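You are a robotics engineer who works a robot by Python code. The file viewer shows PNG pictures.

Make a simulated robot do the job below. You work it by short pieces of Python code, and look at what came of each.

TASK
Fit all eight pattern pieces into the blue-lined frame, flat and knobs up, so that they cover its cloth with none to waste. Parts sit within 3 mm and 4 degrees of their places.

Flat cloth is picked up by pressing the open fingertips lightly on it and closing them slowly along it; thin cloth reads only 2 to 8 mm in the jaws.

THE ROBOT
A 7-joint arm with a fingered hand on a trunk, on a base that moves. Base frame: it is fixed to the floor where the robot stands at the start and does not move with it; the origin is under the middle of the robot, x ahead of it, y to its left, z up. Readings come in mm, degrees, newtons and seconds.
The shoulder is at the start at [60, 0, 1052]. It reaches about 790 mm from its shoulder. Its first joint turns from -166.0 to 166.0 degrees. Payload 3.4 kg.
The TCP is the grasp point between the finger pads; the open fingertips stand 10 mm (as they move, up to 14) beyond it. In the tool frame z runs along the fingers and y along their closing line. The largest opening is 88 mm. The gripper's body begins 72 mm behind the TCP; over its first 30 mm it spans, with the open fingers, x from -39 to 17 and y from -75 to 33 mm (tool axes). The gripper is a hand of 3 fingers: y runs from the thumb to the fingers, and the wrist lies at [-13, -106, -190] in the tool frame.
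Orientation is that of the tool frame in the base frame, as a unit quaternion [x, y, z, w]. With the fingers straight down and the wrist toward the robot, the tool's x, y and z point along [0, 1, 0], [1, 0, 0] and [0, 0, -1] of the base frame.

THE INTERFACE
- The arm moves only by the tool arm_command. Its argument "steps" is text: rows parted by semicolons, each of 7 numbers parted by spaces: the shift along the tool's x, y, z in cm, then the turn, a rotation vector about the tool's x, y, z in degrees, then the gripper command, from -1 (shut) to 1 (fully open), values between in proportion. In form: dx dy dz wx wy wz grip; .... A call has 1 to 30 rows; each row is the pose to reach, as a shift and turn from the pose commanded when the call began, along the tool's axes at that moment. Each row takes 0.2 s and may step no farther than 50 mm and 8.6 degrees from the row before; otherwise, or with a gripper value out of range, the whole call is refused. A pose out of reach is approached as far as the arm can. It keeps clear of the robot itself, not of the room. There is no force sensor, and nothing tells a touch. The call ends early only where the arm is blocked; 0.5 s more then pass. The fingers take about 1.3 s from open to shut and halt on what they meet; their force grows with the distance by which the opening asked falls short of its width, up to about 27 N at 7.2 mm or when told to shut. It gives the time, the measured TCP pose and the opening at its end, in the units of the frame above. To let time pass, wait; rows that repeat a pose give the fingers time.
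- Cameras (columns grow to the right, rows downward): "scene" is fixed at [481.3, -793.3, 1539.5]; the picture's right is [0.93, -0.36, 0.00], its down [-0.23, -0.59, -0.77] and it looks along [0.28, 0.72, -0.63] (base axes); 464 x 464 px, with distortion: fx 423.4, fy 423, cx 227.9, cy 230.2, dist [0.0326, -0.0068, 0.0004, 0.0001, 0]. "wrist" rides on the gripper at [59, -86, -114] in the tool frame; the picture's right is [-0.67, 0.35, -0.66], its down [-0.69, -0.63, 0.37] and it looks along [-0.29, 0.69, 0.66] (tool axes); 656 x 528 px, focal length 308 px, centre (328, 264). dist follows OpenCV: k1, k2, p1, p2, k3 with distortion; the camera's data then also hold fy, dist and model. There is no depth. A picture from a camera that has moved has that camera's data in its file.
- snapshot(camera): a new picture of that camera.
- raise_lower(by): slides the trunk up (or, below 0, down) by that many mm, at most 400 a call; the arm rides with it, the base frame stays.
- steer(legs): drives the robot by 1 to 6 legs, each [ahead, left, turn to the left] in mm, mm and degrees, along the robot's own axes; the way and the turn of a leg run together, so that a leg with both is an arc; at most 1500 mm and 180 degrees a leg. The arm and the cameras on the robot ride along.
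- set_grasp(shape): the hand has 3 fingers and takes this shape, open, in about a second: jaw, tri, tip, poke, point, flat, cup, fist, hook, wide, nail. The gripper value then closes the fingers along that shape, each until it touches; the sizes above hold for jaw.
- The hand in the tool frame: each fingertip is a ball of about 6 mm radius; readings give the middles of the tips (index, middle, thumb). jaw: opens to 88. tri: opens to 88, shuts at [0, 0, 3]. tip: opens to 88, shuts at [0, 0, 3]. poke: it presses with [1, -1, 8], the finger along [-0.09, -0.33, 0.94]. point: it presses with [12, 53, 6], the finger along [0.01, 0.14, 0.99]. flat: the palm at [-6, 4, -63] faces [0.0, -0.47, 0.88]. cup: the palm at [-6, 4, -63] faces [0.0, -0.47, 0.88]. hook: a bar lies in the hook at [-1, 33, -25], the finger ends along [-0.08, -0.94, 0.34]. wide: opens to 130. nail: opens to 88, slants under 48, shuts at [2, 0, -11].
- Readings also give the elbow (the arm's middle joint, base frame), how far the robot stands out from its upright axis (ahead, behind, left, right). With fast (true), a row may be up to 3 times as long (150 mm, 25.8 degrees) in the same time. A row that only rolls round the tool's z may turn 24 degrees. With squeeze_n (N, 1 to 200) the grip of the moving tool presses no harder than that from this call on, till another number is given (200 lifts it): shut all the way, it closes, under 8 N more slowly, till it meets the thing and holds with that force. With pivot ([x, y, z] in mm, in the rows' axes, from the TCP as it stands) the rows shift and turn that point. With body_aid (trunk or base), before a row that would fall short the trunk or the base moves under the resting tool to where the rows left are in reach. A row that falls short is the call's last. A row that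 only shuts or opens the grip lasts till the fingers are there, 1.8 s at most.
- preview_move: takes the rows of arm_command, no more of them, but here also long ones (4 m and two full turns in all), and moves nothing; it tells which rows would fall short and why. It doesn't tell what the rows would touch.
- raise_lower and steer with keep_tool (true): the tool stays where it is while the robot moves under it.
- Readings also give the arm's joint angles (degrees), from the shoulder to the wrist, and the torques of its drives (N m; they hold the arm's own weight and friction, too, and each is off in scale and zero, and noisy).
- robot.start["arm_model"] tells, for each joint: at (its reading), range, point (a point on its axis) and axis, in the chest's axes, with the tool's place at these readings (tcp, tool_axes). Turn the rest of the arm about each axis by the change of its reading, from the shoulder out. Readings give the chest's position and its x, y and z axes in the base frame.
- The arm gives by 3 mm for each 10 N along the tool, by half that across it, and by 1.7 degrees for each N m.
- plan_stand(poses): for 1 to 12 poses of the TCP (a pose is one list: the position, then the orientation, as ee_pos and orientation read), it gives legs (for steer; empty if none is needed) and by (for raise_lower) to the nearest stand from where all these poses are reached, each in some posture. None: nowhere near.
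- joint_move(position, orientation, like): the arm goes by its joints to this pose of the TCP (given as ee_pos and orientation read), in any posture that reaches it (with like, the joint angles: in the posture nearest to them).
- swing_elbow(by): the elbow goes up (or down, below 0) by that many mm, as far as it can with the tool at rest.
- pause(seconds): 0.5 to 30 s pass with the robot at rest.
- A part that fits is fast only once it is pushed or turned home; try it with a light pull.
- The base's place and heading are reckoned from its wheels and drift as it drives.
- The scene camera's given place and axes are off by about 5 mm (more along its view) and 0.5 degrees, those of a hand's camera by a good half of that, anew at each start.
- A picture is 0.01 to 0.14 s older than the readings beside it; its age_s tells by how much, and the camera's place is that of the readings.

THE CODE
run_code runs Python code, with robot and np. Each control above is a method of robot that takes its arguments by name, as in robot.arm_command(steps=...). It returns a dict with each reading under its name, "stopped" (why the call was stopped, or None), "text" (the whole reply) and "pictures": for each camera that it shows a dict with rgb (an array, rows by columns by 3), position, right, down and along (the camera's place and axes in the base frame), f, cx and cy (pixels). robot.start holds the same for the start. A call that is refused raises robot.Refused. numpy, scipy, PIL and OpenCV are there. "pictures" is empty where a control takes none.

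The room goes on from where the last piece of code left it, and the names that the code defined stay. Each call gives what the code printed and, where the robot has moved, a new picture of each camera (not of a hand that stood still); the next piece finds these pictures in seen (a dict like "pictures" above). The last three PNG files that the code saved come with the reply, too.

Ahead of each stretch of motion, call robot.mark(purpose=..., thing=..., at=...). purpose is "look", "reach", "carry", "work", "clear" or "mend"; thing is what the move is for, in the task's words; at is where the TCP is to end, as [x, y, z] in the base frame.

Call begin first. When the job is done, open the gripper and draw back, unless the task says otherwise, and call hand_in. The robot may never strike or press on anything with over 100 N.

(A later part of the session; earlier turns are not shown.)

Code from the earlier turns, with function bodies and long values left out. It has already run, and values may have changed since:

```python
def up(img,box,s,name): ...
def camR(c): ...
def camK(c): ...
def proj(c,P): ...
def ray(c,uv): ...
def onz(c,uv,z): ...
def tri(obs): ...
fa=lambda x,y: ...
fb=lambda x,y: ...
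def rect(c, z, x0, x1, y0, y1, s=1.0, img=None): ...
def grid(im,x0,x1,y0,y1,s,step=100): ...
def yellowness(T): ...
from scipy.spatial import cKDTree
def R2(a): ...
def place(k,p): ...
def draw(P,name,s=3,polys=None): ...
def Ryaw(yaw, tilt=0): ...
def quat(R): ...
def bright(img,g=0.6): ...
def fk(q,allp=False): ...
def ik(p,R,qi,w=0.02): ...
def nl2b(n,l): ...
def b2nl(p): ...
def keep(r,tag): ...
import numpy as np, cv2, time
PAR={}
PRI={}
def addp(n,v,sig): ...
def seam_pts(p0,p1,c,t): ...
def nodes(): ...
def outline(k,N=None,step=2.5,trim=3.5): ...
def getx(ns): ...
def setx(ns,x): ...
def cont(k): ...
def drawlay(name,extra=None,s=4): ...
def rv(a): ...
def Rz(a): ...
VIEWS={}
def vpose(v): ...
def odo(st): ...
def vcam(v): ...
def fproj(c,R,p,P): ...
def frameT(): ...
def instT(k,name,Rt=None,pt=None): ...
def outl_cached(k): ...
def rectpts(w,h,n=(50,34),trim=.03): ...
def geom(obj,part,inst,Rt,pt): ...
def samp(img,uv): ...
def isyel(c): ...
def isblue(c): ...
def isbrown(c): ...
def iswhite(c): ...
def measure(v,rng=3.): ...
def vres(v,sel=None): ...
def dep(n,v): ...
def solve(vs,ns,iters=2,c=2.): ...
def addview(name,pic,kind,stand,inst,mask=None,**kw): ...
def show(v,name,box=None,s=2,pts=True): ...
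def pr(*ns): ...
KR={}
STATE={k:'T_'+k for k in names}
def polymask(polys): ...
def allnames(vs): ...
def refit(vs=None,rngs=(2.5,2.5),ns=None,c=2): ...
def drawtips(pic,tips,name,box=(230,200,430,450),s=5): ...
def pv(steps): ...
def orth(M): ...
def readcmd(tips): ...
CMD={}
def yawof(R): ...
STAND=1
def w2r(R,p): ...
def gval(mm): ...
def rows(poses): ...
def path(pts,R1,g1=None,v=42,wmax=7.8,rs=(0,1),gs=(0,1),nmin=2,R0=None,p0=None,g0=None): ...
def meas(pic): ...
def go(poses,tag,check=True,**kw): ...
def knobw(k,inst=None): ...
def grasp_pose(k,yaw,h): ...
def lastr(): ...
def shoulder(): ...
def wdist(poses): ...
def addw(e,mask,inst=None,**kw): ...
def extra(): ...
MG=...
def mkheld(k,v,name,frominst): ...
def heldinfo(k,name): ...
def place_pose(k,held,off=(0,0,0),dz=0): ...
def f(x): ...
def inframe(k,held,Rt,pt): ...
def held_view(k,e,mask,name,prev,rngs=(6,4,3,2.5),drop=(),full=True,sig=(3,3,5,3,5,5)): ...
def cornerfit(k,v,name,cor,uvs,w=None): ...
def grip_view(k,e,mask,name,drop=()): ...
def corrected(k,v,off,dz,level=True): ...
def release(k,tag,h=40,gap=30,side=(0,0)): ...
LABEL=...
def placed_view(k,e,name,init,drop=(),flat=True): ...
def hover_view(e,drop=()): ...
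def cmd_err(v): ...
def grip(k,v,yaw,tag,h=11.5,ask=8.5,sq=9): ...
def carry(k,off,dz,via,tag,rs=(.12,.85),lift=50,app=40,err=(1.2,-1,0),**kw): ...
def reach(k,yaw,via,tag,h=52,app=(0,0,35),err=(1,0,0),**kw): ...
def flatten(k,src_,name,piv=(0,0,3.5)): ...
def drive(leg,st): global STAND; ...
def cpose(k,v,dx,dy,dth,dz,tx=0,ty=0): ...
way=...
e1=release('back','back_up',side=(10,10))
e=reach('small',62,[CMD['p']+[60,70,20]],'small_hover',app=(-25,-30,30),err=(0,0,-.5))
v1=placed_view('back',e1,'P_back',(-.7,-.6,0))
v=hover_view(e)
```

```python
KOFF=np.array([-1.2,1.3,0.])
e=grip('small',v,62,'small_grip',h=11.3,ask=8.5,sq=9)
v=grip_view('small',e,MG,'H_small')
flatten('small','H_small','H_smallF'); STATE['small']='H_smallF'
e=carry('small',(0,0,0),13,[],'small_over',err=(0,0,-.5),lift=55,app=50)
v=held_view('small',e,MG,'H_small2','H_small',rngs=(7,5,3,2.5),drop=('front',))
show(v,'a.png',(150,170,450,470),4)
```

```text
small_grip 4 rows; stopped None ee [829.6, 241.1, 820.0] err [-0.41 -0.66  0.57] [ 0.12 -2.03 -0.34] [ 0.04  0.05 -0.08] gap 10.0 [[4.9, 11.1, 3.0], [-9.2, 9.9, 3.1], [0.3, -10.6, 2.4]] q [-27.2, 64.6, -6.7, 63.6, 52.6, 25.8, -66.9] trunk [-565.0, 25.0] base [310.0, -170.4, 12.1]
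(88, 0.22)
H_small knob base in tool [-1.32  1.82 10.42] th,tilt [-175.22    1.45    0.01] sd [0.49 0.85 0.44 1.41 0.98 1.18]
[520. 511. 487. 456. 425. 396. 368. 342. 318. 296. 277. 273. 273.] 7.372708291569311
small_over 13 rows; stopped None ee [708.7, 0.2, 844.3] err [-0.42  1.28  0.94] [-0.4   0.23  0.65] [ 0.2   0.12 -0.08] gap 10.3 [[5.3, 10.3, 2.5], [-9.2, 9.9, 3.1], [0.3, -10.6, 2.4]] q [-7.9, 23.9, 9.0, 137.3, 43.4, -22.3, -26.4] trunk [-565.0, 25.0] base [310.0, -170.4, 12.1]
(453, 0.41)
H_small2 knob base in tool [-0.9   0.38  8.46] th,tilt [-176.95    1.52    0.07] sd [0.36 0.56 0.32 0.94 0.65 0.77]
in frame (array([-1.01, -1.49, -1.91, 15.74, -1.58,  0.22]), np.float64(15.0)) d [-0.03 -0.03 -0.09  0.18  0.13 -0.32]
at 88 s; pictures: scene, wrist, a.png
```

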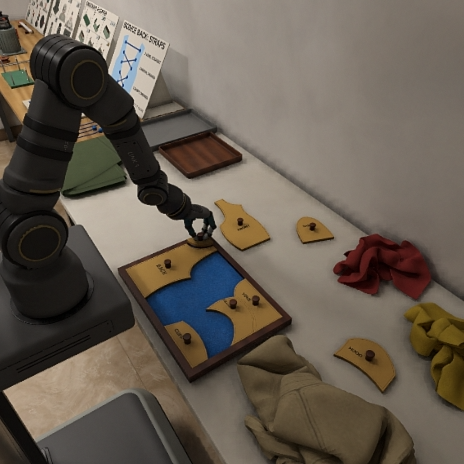

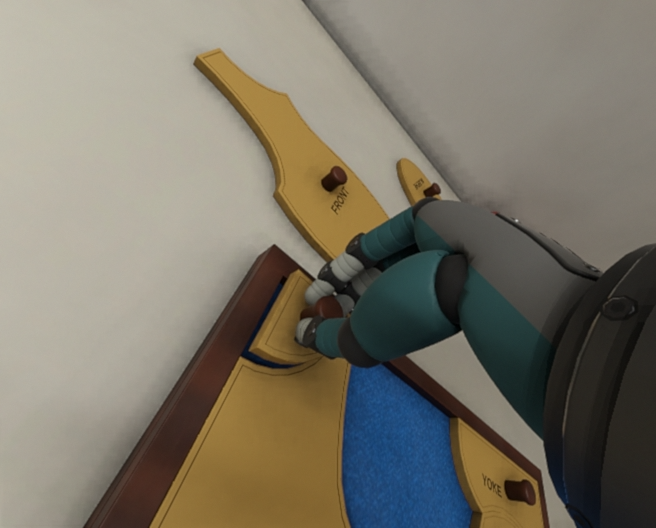

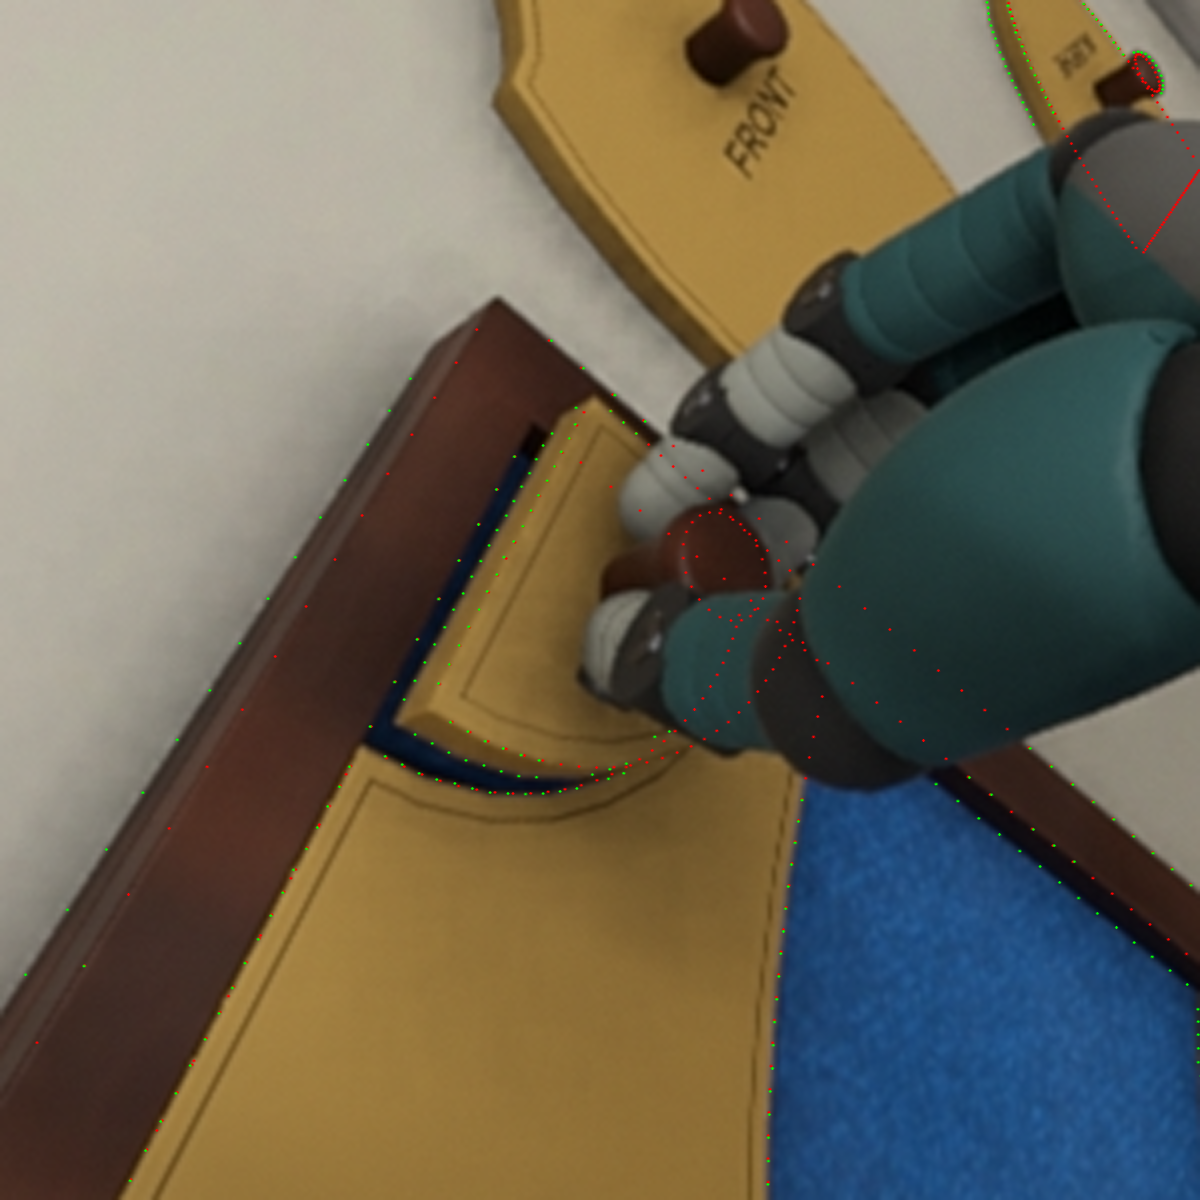

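```python
def gripz(tag):
    vg=VIEWS[tag]; return vpose(vg)[3][2]-PAR['zt'][0]-PAR['th'][0]
for t,h in (('cuff_grip','H_cuff'),('yoke_grip','H_yoke'),('collar_grip','H_collar'),('back_grip','H_back'),('small_grip','H_small')): print(t,gripz(t).round(2),PAR[h][3].round(2))
z=gripz('small_grip')
for h in('H_small','H_small2'): PRI[h][0][3]=z; PRI[h][1][3]=.15
PRI['H_small'][0][4:]=0; PRI['H_small'][1][4:]=.5
print(refit(rngs=(2.5,2.5))[v['name']])
heldinfo('small','H_small');heldinfo('small','H_small2'); print(inframe('small','H_small2',*vpose(v)[2:]))
pr('P_back','P_yoke','P_collar','P_cuff','WH','fWH','gap','bias')
def clearance(k,pose,others):
    """least gaps (mm) of piece k at pose (dx,dy,dth) to walls and placed neighbours"""
    def pts(k,a): p,n,_=outline(k,step=.7,trim=1.2); return (p-KR[k])@R2(a[2]).T+KR[k]+a[:2],n@R2(a[2]).T
    p,n=pts(k,np.array(pose,float)); w,h,_=PAR['fWH']; o={'L':(p[:,0]+w/2).min(),'R':(w/2-p[:,0]).min(),'B':(p[:,1]+h/2).min(),'T':(h/2-p[:,1]).min()}
    for j in others:
        q,m=pts(j,PAR[STATE[j]]); d,i=cKDTree(q).query(p); ok=(d<6)&((n*m[i]).sum(1)<-.9)
        if ok.any(): o[j]=((p-q[i])*m[i]).sum(1)[ok].min()
    return {a:round(float(b),2) for a,b in o.items() if b<8}
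for pose in ((0,0,0),(-.3,-.4,0),(-.5,.6,0)): print(pose,clearance('small',pose,['back']))
show(v,'a.png',(200,220,400,420),6)
```

```text
cuff_grip 12.15 11.35
yoke_grip 10.15 9.96
collar_grip 13.21 13.04
back_grip 10.71 10.59
small_grip 11.09 10.7
(451, 0.44)
H_small knob base in tool [-1.46  2.3  11.14] th,tilt [-174.87    0.49    0.06] sd [0.23 0.27 0.28 0.15 0.36 0.45]
H_small2 knob base in tool [-1.72  1.86 11.08] th,tilt [-176.43    0.08   -0.58] sd [0.23 0.28 0.32 0.15 0.58 0.75]
(array([-0.04, -0.09, -1.39, 13.13, -0.08,  0.76]), np.float64(12.7))
P_back [-0.74 -0.67 -0.01  0.06  0.03  0.04] +- [0.1  0.07 0.04 0.05 0.04 0.04]
P_yoke [ 0.47  0.92  0.06  0.06  0.05 -0.04] +- [0.09 0.08 0.05 0.05 0.05 0.04]
P_collar [ 0.4   1.81  0.21  0.02  0.   -0.  ] +- [0.13 0.11 0.12 0.05 0.05 0.05]
P_cuff [ 0.65 -0.59 -0.02  0.02  0.02 -0.  ] +- [0.14 0.09 0.07 0.05 0.05 0.05]
WH [319.38 219.02] +- [0.21 0.14]
fWH [320.54 220.37  14.37] +- [0.19 0.14 0.03]
gap [1.17] +- [0.05]
bias [-0.06  0.22 -0.22] +- [0.02 0.03 0.05]
(0, 0, 0) {'L': 0.58, 'T': 0.67, 'back': 0.36}
(-0.3, -0.4, 0) {'L': 0.28, 'T': 1.07, 'back': 0.72}
(-0.5, 0.6, 0) {'L': 0.08, 'T': 0.07, 'back': 0.77}
at 88 s; pictures: a.png
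```

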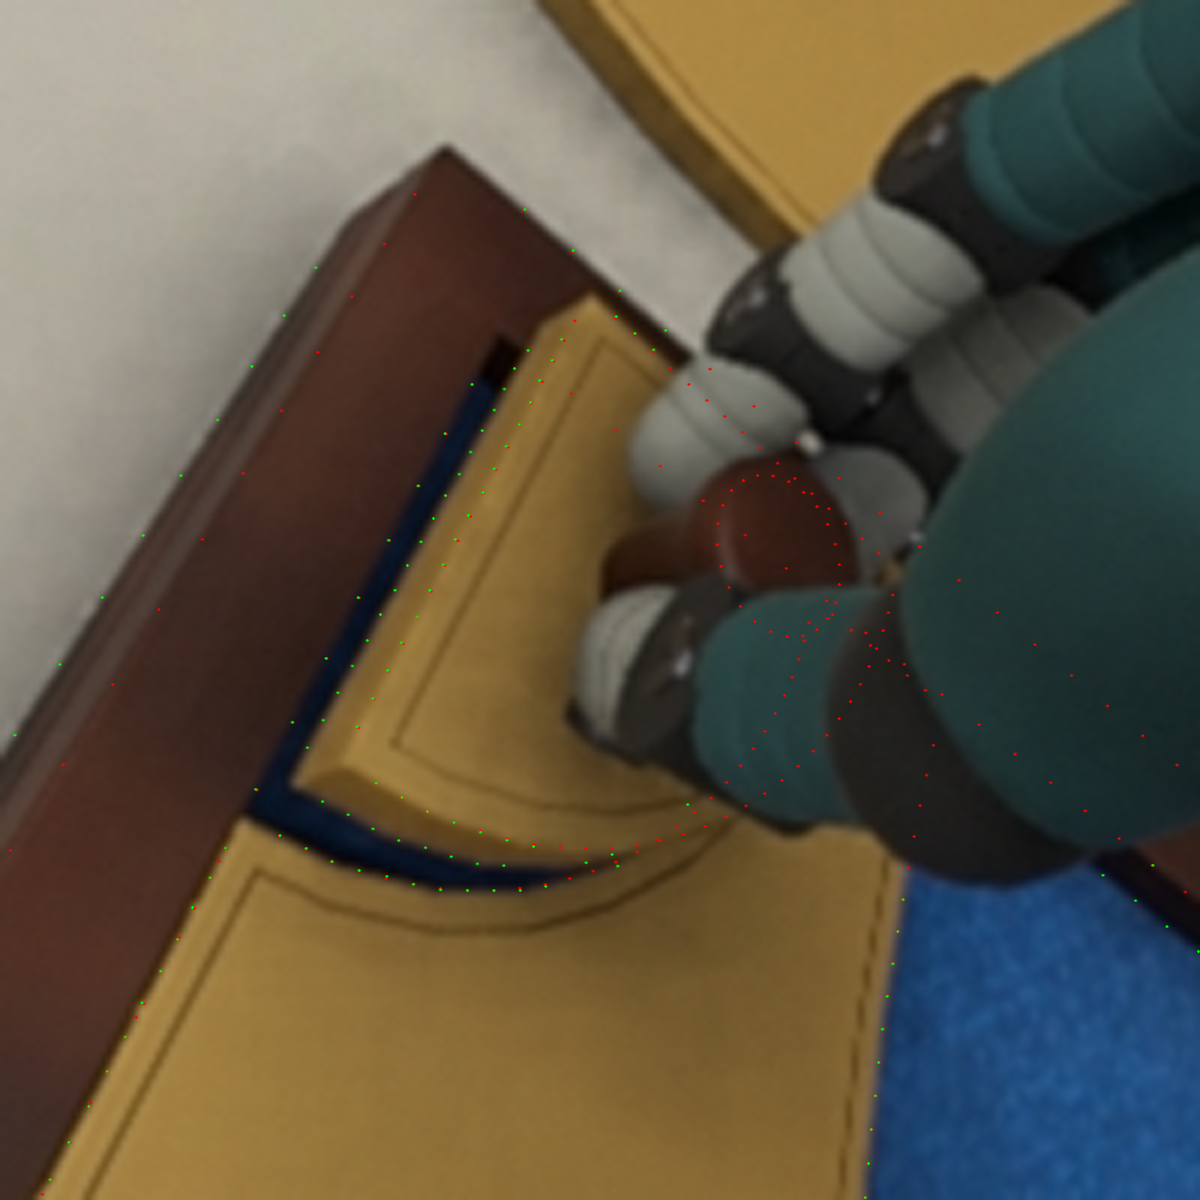

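```python
way=[(0,-.3,0,11,0,-4),(0,-.3,0,8.5,0,-7.5),(-.5,-.3,0,6.5,0,-7.5),(-1.7,-.3,0,6.2,0,-6.5),(-1.5,-.3,0,5,0,-4),(-1.1,-.3,0,3.5,0,-1.5),(-.7,-.3,0,1.5,0,0),(-.3,-.3,0,0.1,0,0)]
e=go([cpose('small',v,*w) for w in way],'small_set')
v=held_view('small',e,MG,'H_small3','H_small2',rngs=(5,3,2.5),drop=('front',),sig=(3,3,5,.3,5,5))
show(v,'a.png',(200,220,400,420),6)
```

```text
small_set 8 rows; stopped None ee [708.4, 0.2, 833.8] err [-0.45  0.91  3.45] [ 0.34 -0.06  2.73] [-0.06 -0.34 -0.15] gap 10.4 [[5.3, 10.3, 2.5], [-8.5, 9.9, 1.9], [0.3, -10.6, 2.4]] q [-8.2, 26.6, 9.0, 136.8, 40.1, -24.7, -24.8] trunk [-565.0, 25.0] base [310.0, -170.4, 12.1]
(395, 0.46)
H_small3 knob base in tool [-2.49  1.64 10.34] th,tilt [-177.93   -0.09   10.54] sd [0.25 0.31 0.31 0.3  0.62 1.58]
in frame (array([  0.25,   0.27,  -1.64,   2.76,   0.09, -11.62]), np.float64(-0.4)) d [-0.16 -0.13 -0.09 -0.04  0.75  0.11]
at 90 s; pictures: scene, wrist, a.png
```

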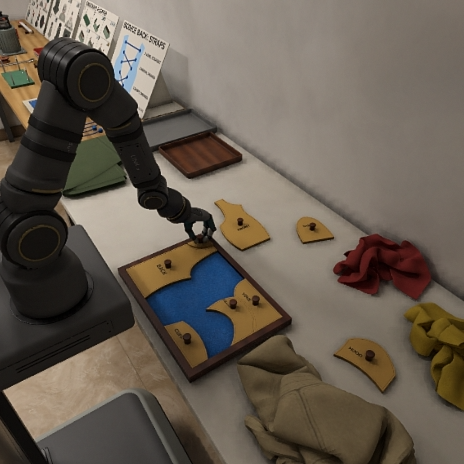

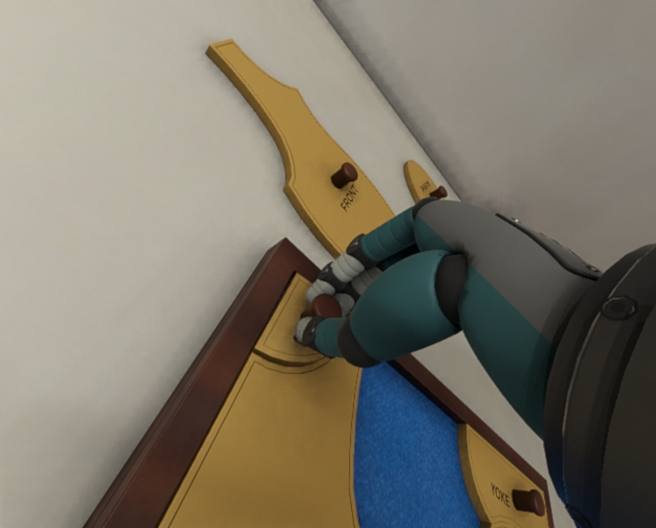

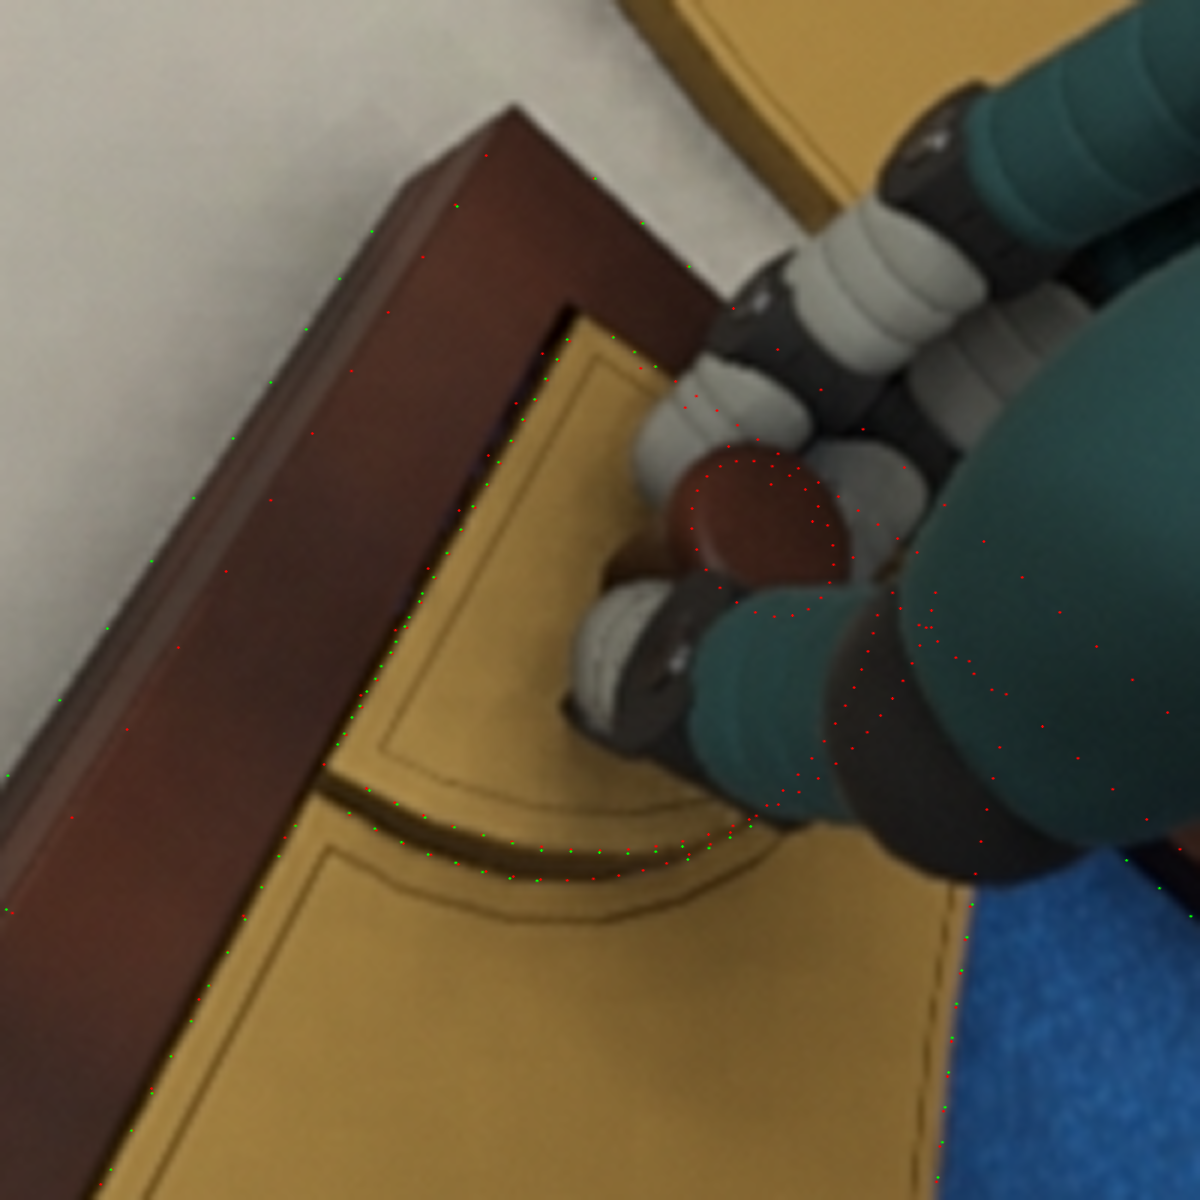

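```python
robot.mark(purpose='mend',thing=LABEL['small'],at=(CMD['p']).round().tolist())
v0=VIEWS['small_over']
way=[(0,0,-.5,4.5,0,-9),(-.7,-.2,.5,6.2,0,-6),(-2.2,-.3,1,6,0,-4.5),(-2.2,-.3,1,5,0,-2.5),(-1.7,-.3,.7,3.5,0,-.5),(-1.1,-.3,.3,1.8,0,0),(-.6,-.3,0,0.4,0,0)]
e=go([cpose('small',v0,*w) for w in way],'small_set2')
v=held_view('small',e,MG,'H_small4','H_small3',rngs=(5,3,2.5),drop=('front',),sig=(3,3,5,.5,5,5))
show(v,'a.png',(200,220,400,420),6,pts=False)
```

```text
small_set2 7 rows; stopped None ee [709.4, -1.3, 830.2] err [0.23 0.26 0.04] [ 0.04 -2.12  0.45] [-0.01 -0.01 -0.11] gap 10.4 [[5.3, 10.3, 2.5], [-8.9, 9.8, 2.1], [-0.1, -10.7, 1.3]] q [14.0, 29.2, 21.9, 138.5, 10.8, -24.3, -4.4] trunk [-565.0, 25.0] base [310.0, -170.4, 12.1]
(273, 0.38)
H_small4 knob base in tool [-2.02  0.84 10.35] th,tilt [-177.34   -0.61    9.73] sd [0.32 0.37 0.57 0.49 0.72 2.08]
in frame (array([-0.8 , -1.25,  0.48,  0.12,  0.6 ,  0.41]), np.float64(-0.1)) d [-0.13 -0.01 -0.07 -0.41  1.76 -0.4 ]
at 92 s; pictures: scene, wrist, a.png
```

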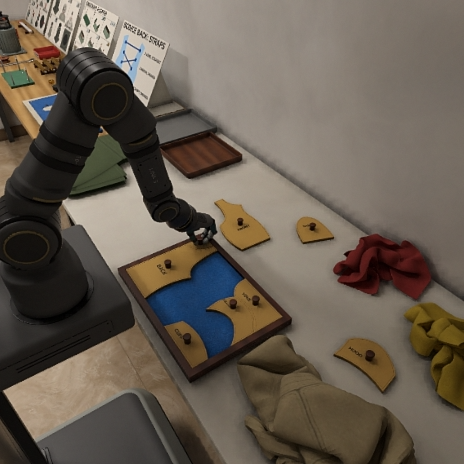

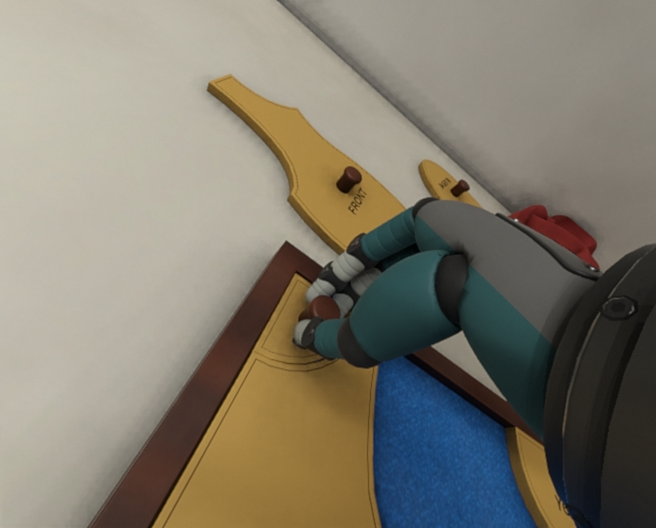

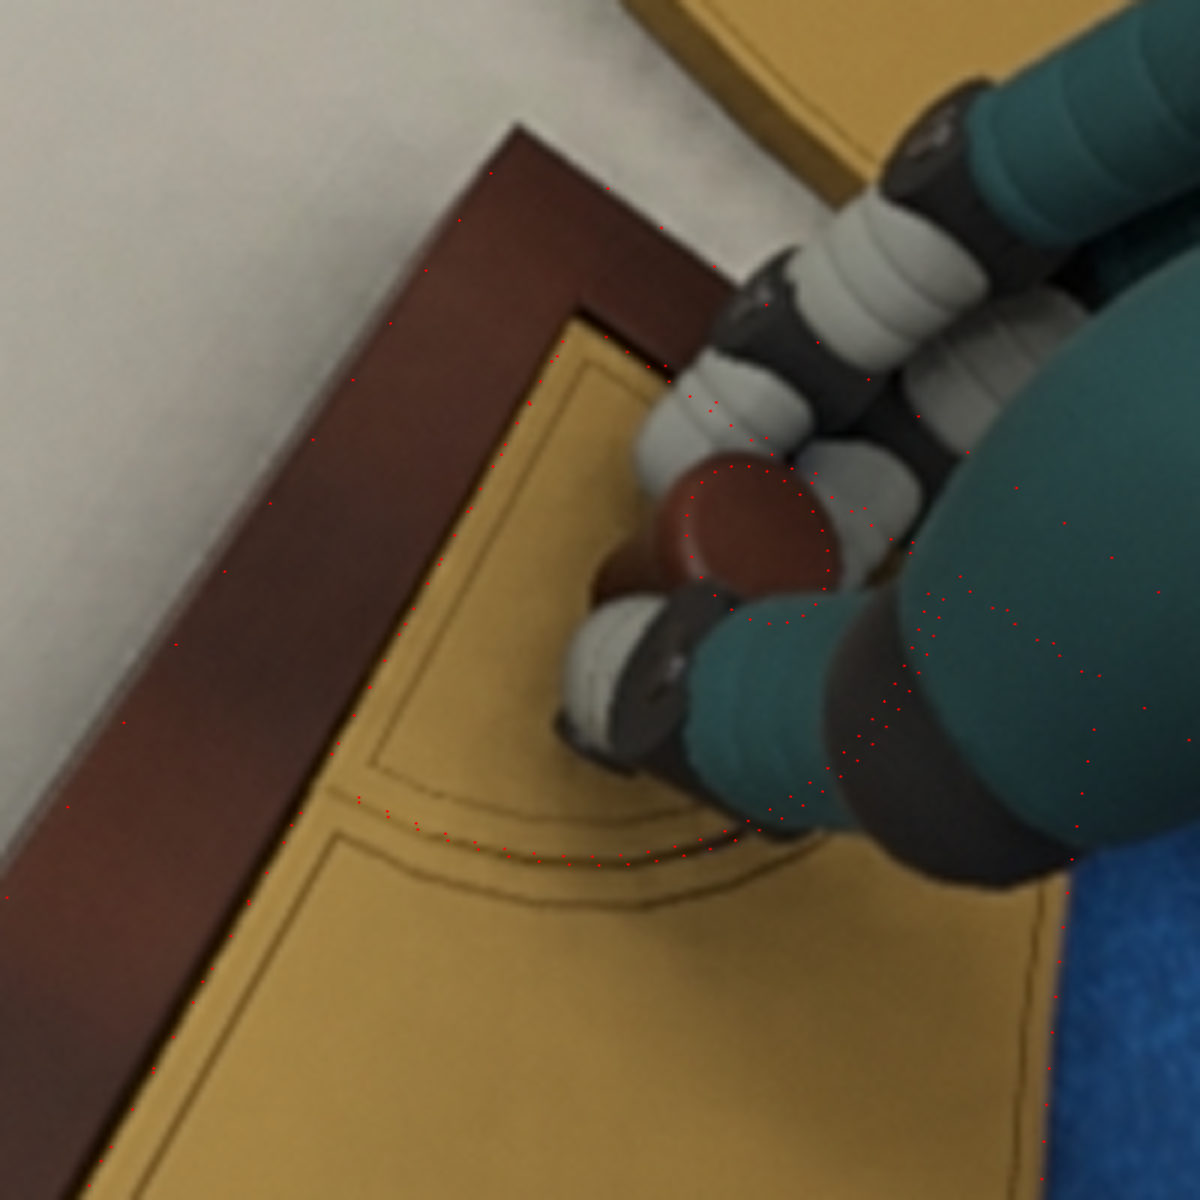

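```python
Sc=vcam(VIEWS['S0']); Wc=vcam(VIEWS['W1'])
print(tri([(Sc,(280,335)),(Wc,(363,471))]),tri([(Sc,(375,234)),(vcam(VIEWS['yoke_over']),(415,121))]))
R0,p0=CMD['R'],CMD['p']; p1=p0+[5,-10,42]
robot.mark(purpose='clear',thing=LABEL['small'],at=p1.round().tolist())
e1=go([(R0,p0,gval(28))]+path([p0+[0,0,25],p1],Ryaw(4),gval(32),g0=gval(28),v=25,gs=(.5,1),rs=(.3,1)),'small_up')
addp('P_back2',PAR['P_back'],[1,1,1,.05,.05,.05]); STATE['back']='P_back2'
for t in('small_set','small_set2'): VIEWS[t]['inst']['back']='P_back2'
v1=placed_view('small',e1,'P_small',(-.6,-1,0)); pr('P_back','P_back2')
show(v1,'a.png')
```

```text
(array([ 756.25258696, -349.69746855,  853.33241927]), [array([ 1. , -0.7]), array([-1.1,  1.7])]) (array([1134.48246997, -141.77668325,  825.64239021]), [array([0.1, 0.8]), array([ 0.4, -1.6])])
small_up 4 rows; stopped None ee [713.7, -10.9, 870.7] err [-0.47  0.66 -1.46] [-0.35 -0.88 -3.34] [-0.11 -0.01  0.09] gap 32.9 [[5.2, 20.7, 2.7], [-9.6, 22.3, 3.8], [-0.3, -22.2, 1.3]] q [-14.1, 17.5, 1.5, 138.2, 54.3, -17.5, -34.4] trunk [-565.0, 25.0] base [310.0, -170.4, 12.1]
(831, 0.32)
P_small [ 0.22 -1.05  0.81  0.    0.01  0.  ] +- [0.12 0.11 0.22 0.05 0.05 0.05]
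P_back [-0.74 -0.65 -0.01  0.06  0.03  0.04] +- [0.1  0.07 0.04 0.04 0.04 0.04]
P_back2 [ 0.14 -0.83 -0.19  0.09  0.09  0.05] +- [0.13 0.12 0.06 0.05 0.05 0.05]
at 95 s; pictures: scene, wrist, a.png
```

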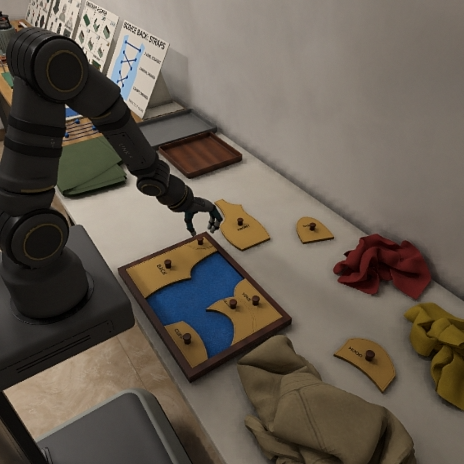

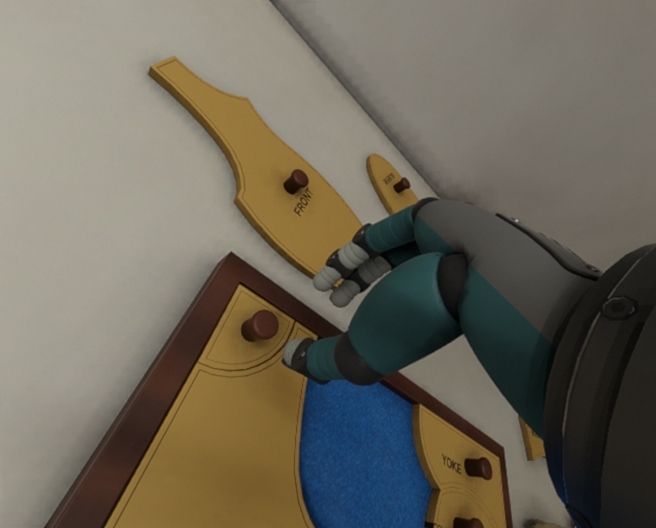

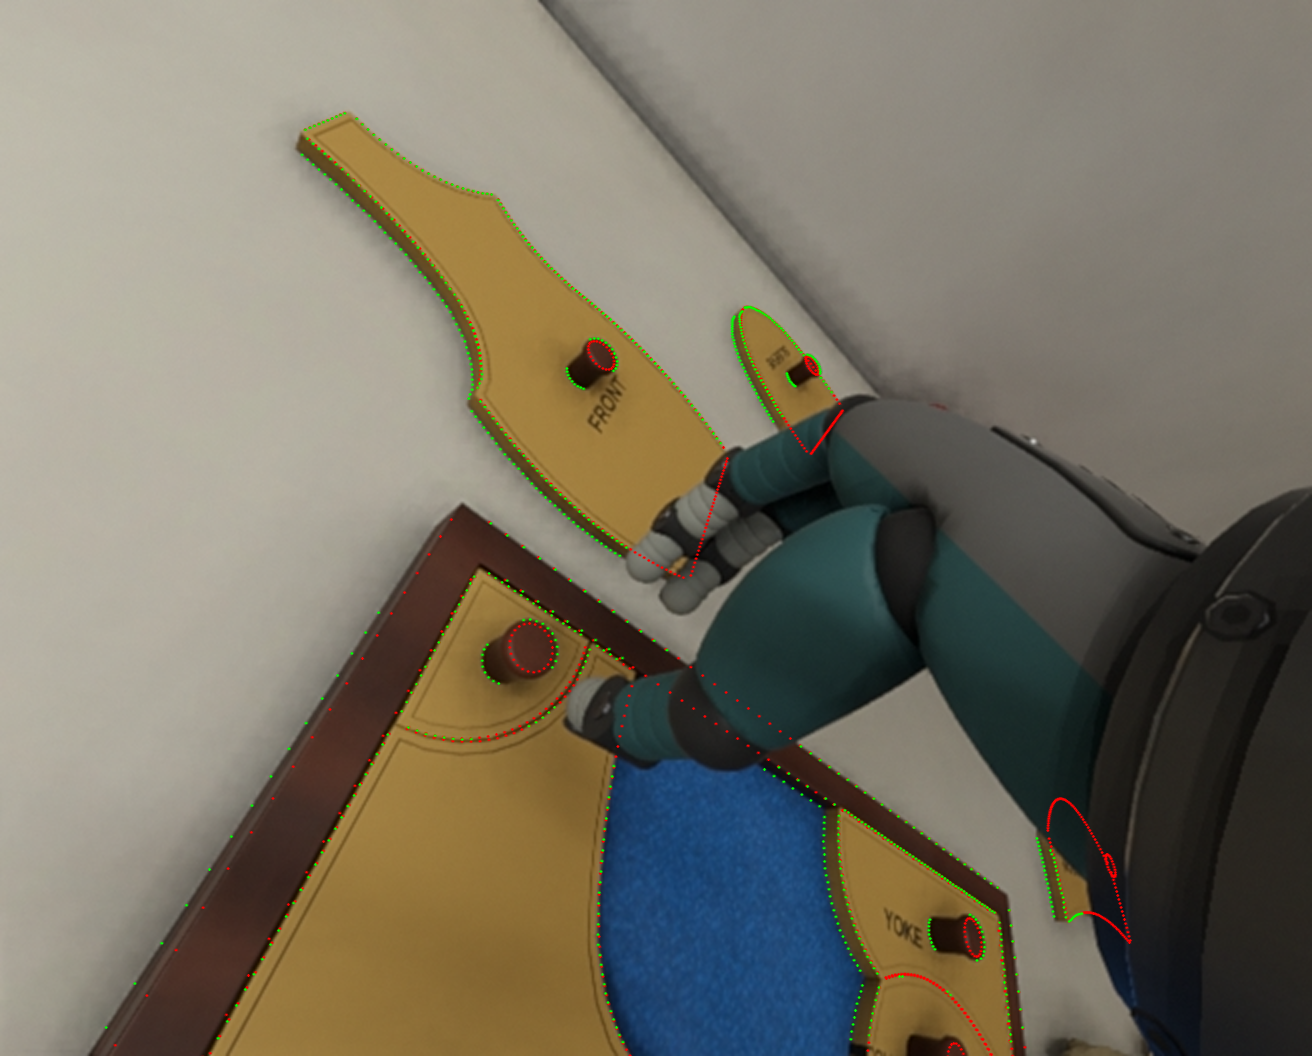

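```python
e=reach('hood',-58,[CMD['p']+[60,-90,35]],'hood_hover',app=(-20,60,45),err=(0,0,-.5)); print(e['r']['elbow'])
v=hover_view(e); show(v,'b.png')
```

```text
[274. 278. 288. 301. 317. 336. 357. 381. 407. 435. 464. 493. 511. 516.]
hood_hover 14 rows; stopped None ee [910.3, -438.2, 858.4] err [-1.45 -2.24 -1.53] [-1.43 -2.06 -1.96] [ 0.21 -0.01 -0.13] gap 32.9 [[5.2, 20.7, 2.7], [-9.6, 22.3, 3.8], [-0.3, -22.2, 1.3]] q [35.0, 58.1, 0.9, 67.1, 135.6, -30.8, -110.7] trunk [-565.0, 25.0] base [310.0, -170.4, 12.1]
[587.4, -250.4, 1197.6]
(110, 0.41) d [-0.04 -0.04 -0.04 -0.38  0.09  0.47]
at 99 s; pictures: scene, wrist, b.png
```

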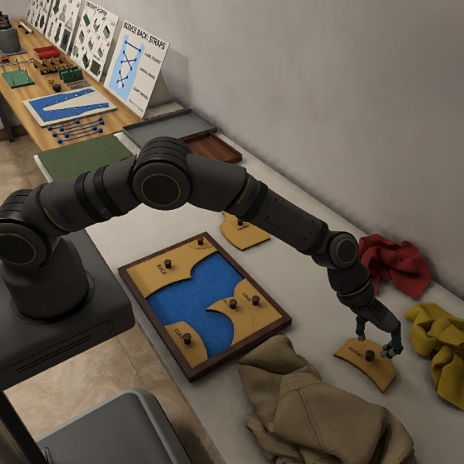

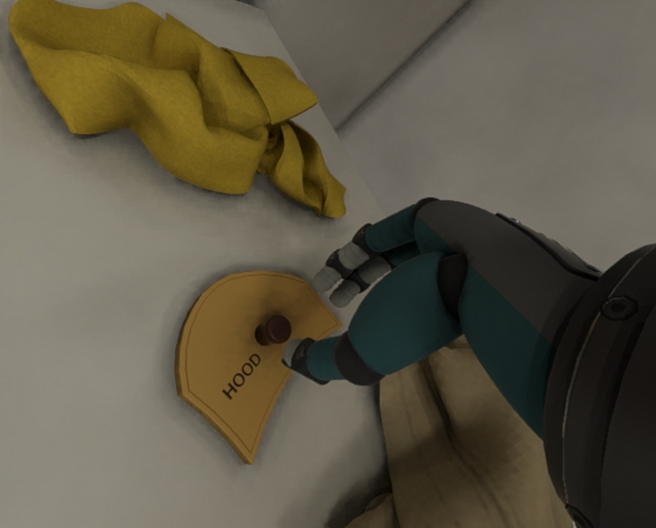

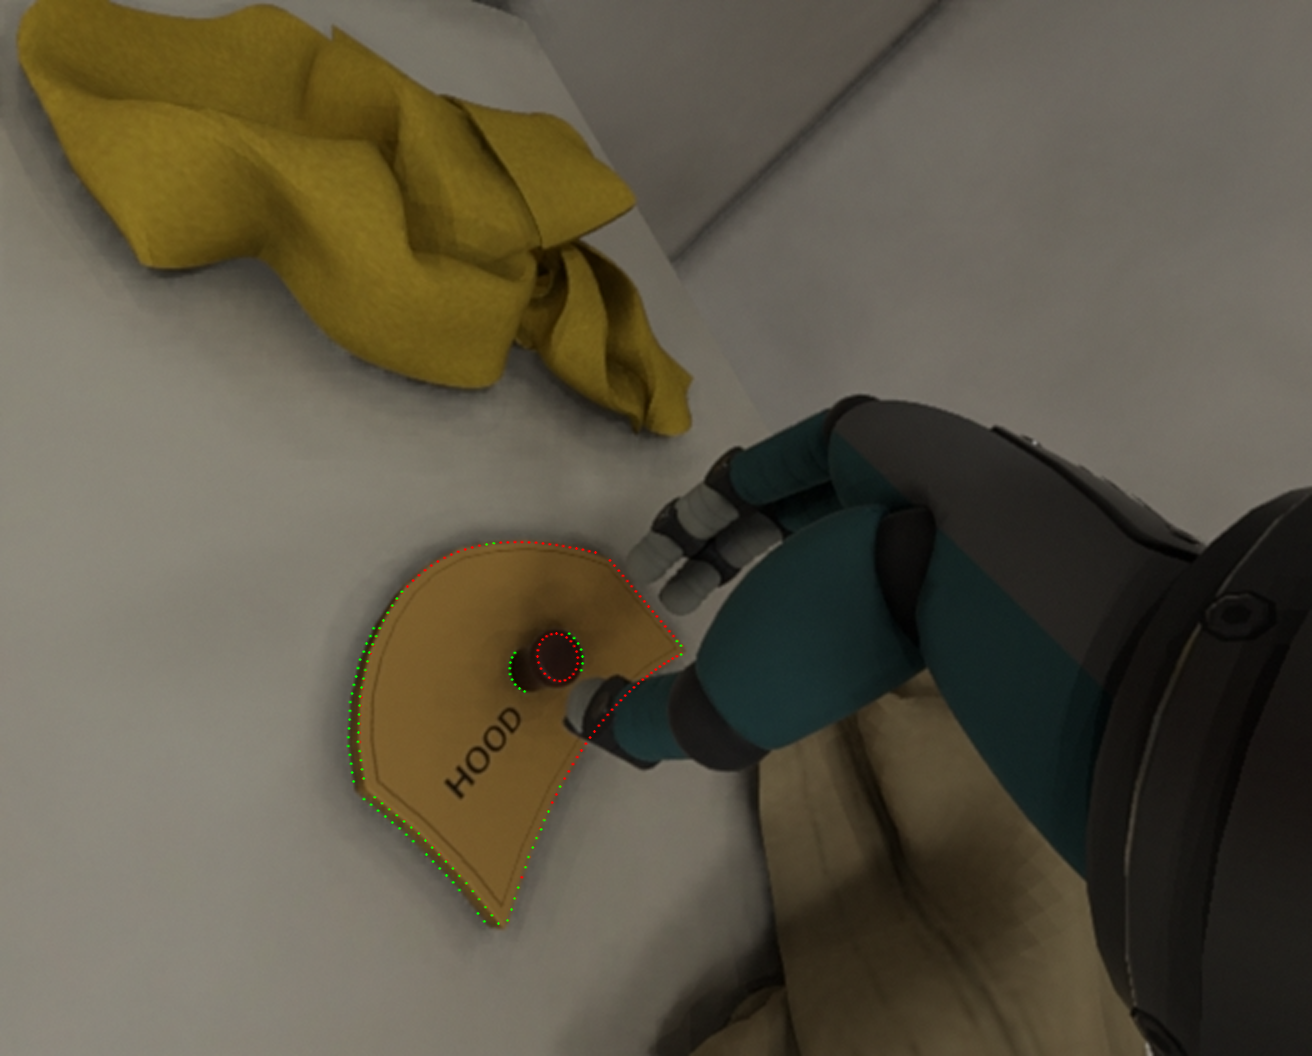

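```python
src=open('m2.py').read().replace("(c.min(-1)>70)","(c.min(-1)>45)").replace("(c[...,1]>0.68*c[...,0])","(c[...,1]>0.63*c[...,0])"); open('m2.py','w').write(src); exec(src)
print(refit(rngs=(2.5,))[v['name']])
def dry(k,yaw,via,off=(0,0,0),dz=0,lift=55,app=45):
    Rg,pg=grasp_pose(k,yaw,11.3); O,t=odo(STAND); mk=dict(kind='x')
    Rw,tw=instT(k,STATE[k]); PAR['P_tmp']=np.array([*off,dz,0,0.]); Rp,tp=instT(k,'P_tmp')
    R1=O.T@Rp@Rw.T@O@Rg; p1=O.T@(Rp@Rw.T@(O@pg+t-tw)+tp-t)
    ps=[(Rg,pg,-.8)]+path([pg+[0,0,lift]]+via+[p1+[0,0,app],p1],R1,R0=Rg,p0=pg,rs=(.12,.85))
    print(yawof(R1),wdist(ps),robot.preview_move(steps=rows(ps))['text'])
dry('hood',-58,[[850,-290,900],[720,-250,900]])
```

```text
(150, 0.47)
-69.49928211671853 [520. 518. 509. 488. 464. 439. 409. 375. 337. 299. 263. 238. 238. 240.] every row is in reach
fingertips at the last pose, as now bent (base frame): [[660.0, -283.0, 827.0], [647.0, -289.0, 827.0], [640.0, -244.0, 828.0]]
at 99 s; pictures: scene, wrist
```

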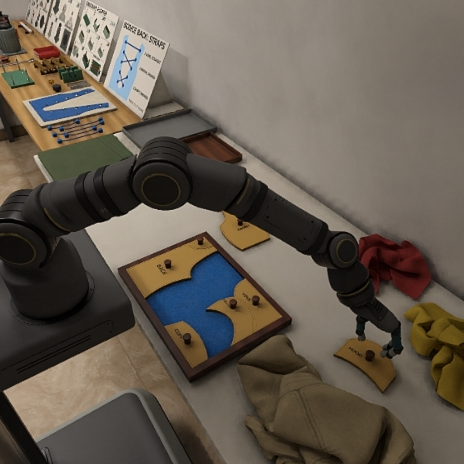

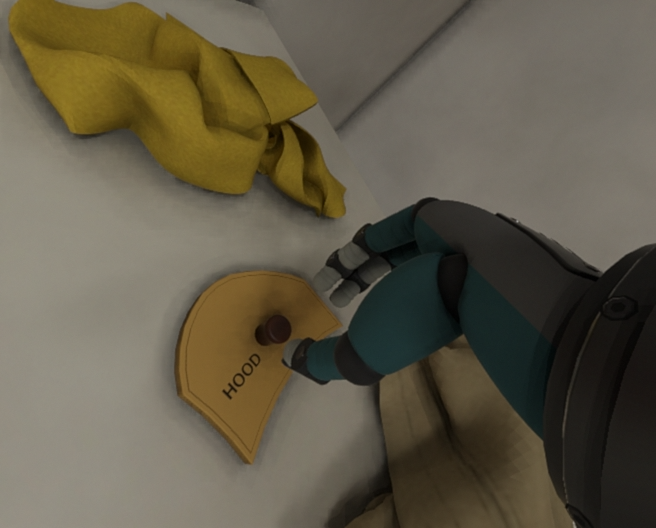

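```python
dry('hood',-71,[[850,-290,900],[720,-250,900]])
e=grip('hood',v,-71,'hood_grip',h=11.2,ask=8.3,sq=10)
v=grip_view('hood',e,MG,'H_hood'); print(gripz('hood_grip'))
show(v,'a.png',(130,150,480,528),3)
```

```text
-82.49928240305213 [534. 532. 524. 504. 481. 458. 430. 396. 359. 322. 285. 261. 260. 261.] every row is in reach
fingertips at the last pose, as now bent (base frame): [[656.0, -286.0, 827.0], [642.0, -289.0, 827.0], [645.0, -243.0, 828.0]]
hood_grip 4 rows; stopped None ee [913.2, -433.2, 819.3] err [-0.97  0.49 -0.81] [-1.12  0.45  0.74] [0.03 0.16 0.  ] gap 10.6 [[4.8, 8.7, 3.2], [-9.2, 11.1, 2.7], [0.9, -8.6, 2.3]] q [30.3, 67.7, -2.8, 57.0, 136.5, -39.4, -97.6] trunk [-565.0, 25.0] base [310.0, -170.4, 12.1]
Traceback (most recent call last):
  File "code62", line 4, in <module>
    v=grip_view('hood',e,MG,'H_hood'); print(gripz('hood_grip'))
  File "code30", line 4, in grip_view
    refit([v],(5,3),['d_'+v['name']]); mkheld(k,v,name,prev); STATE[k]=name; v['inst'][k]=name
    ~~~~~^^^^^^^^^^^^^^^^^^^^^^^^^^^^
  File "code15", line 60, in refit
    o=solve(vs,ns or allnames(vs),1,c=c if rng<=3 else 5)
ValueError: need at least one array to concatenate
at 101 s; pictures: scene, wrist
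```

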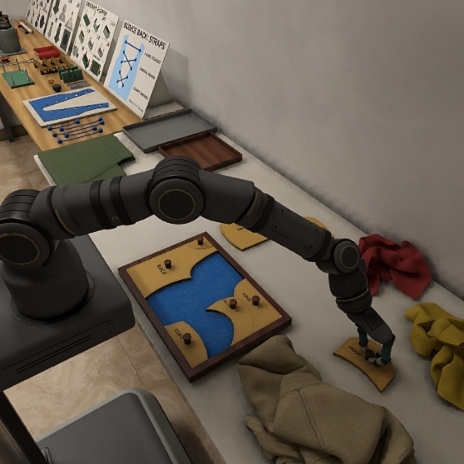

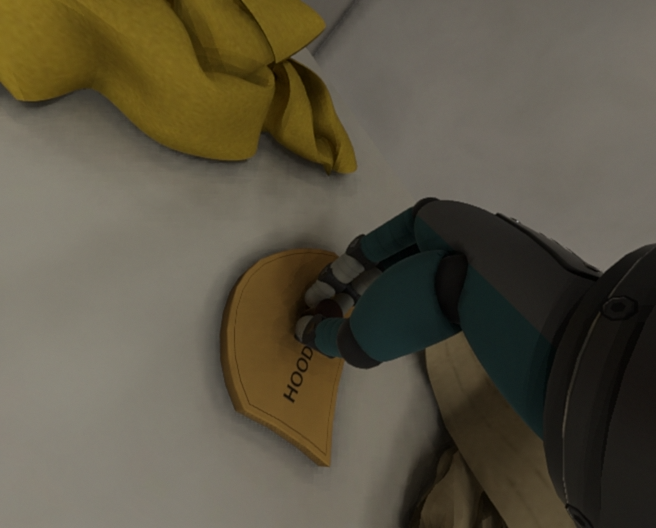

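```python
v=VIEWS['hood_grip']; mkheld('hood',v,'H_hood','T_hood'); STATE['hood']='H_hood'; v['inst']['hood']='H_hood'
refit([v],(7,5,4,3),['H_hood']); heldinfo('hood','H_hood'); print(gripz('hood_grip'))
from scipy.optimize import minimize
def best(k,others,x0=(0,0,0)):
    r=minimize(lambda x:-min(clearance(k,x,others).values()),x0,method='Nelder-Mead',options=dict(initial_simplex=np.array(x0)+np.vstack([np.zeros(3),np.diag([-.7,.7,.4])]),maxfev=120)); return r.x.round(2),clearance(k,r.x,others)
print(best('hood',['cuff','collar']))
flatten('hood','H_hood','H_hoodF'); STATE['hood']='H_hoodF'
e=carry('hood',(-.8,0,0),14,[[850,-290,900],[720,-250,900]],'hood_over',err=(0,0,-.5),lift=55,app=45); print(e['r']['elbow'])
v=held_view('hood',e,MG,'H_hood2','H_hood',rngs=(7,5,3,2.5),drop=('front',))
show(v,'a.png')
```

```text
H_hood knob base in tool [-2.82  1.63 11.69] th,tilt [-87.03   0.37   0.14] sd [0.1  0.1  0.18 0.23 0.34 0.2 ]
13.576387001176775
(array([-0.56,  0.  , -0.01]), {'R': 1.16, 'cuff': 1.18, 'collar': 1.16})
[533. 525. 505. 482. 458. 430. 397. 361. 324. 286. 257. 255. 256.] -80.77366160448945
hood_over 13 rows; stopped None ee [648.2, -263.4, 844.8] err [-2.06  0.84 -0.75] [-0.94  0.45 -1.57] [-0.01 -0.18 -0.25] gap 11.0 [[4.8, 8.7, 3.2], [-9.2, 11.1, 2.7], [0.6, -10.7, 2.0]] q [-3.2, 22.1, -15.8, 141.7, 107.5, -32.4, -30.5] trunk [-565.0, 25.0] base [310.0, -170.4, 12.1]
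[498.4, -133.1, 1318.4]
(437, 0.61)
H_hood2 knob base in tool [-2.59  1.17 13.42] th,tilt [-85.72   2.8   -2.89] sd [0.2  0.33 0.4  1.02 0.35 0.75]
in frame (array([-1.62, -1.  ,  1.03, 11.09,  3.34,  2.53]), np.float64(6.5)) d [-0.01 -0.08 -0.03 -0.28 -0.46  0.01]
at 105 s; pictures: scene, wrist, a.png
```

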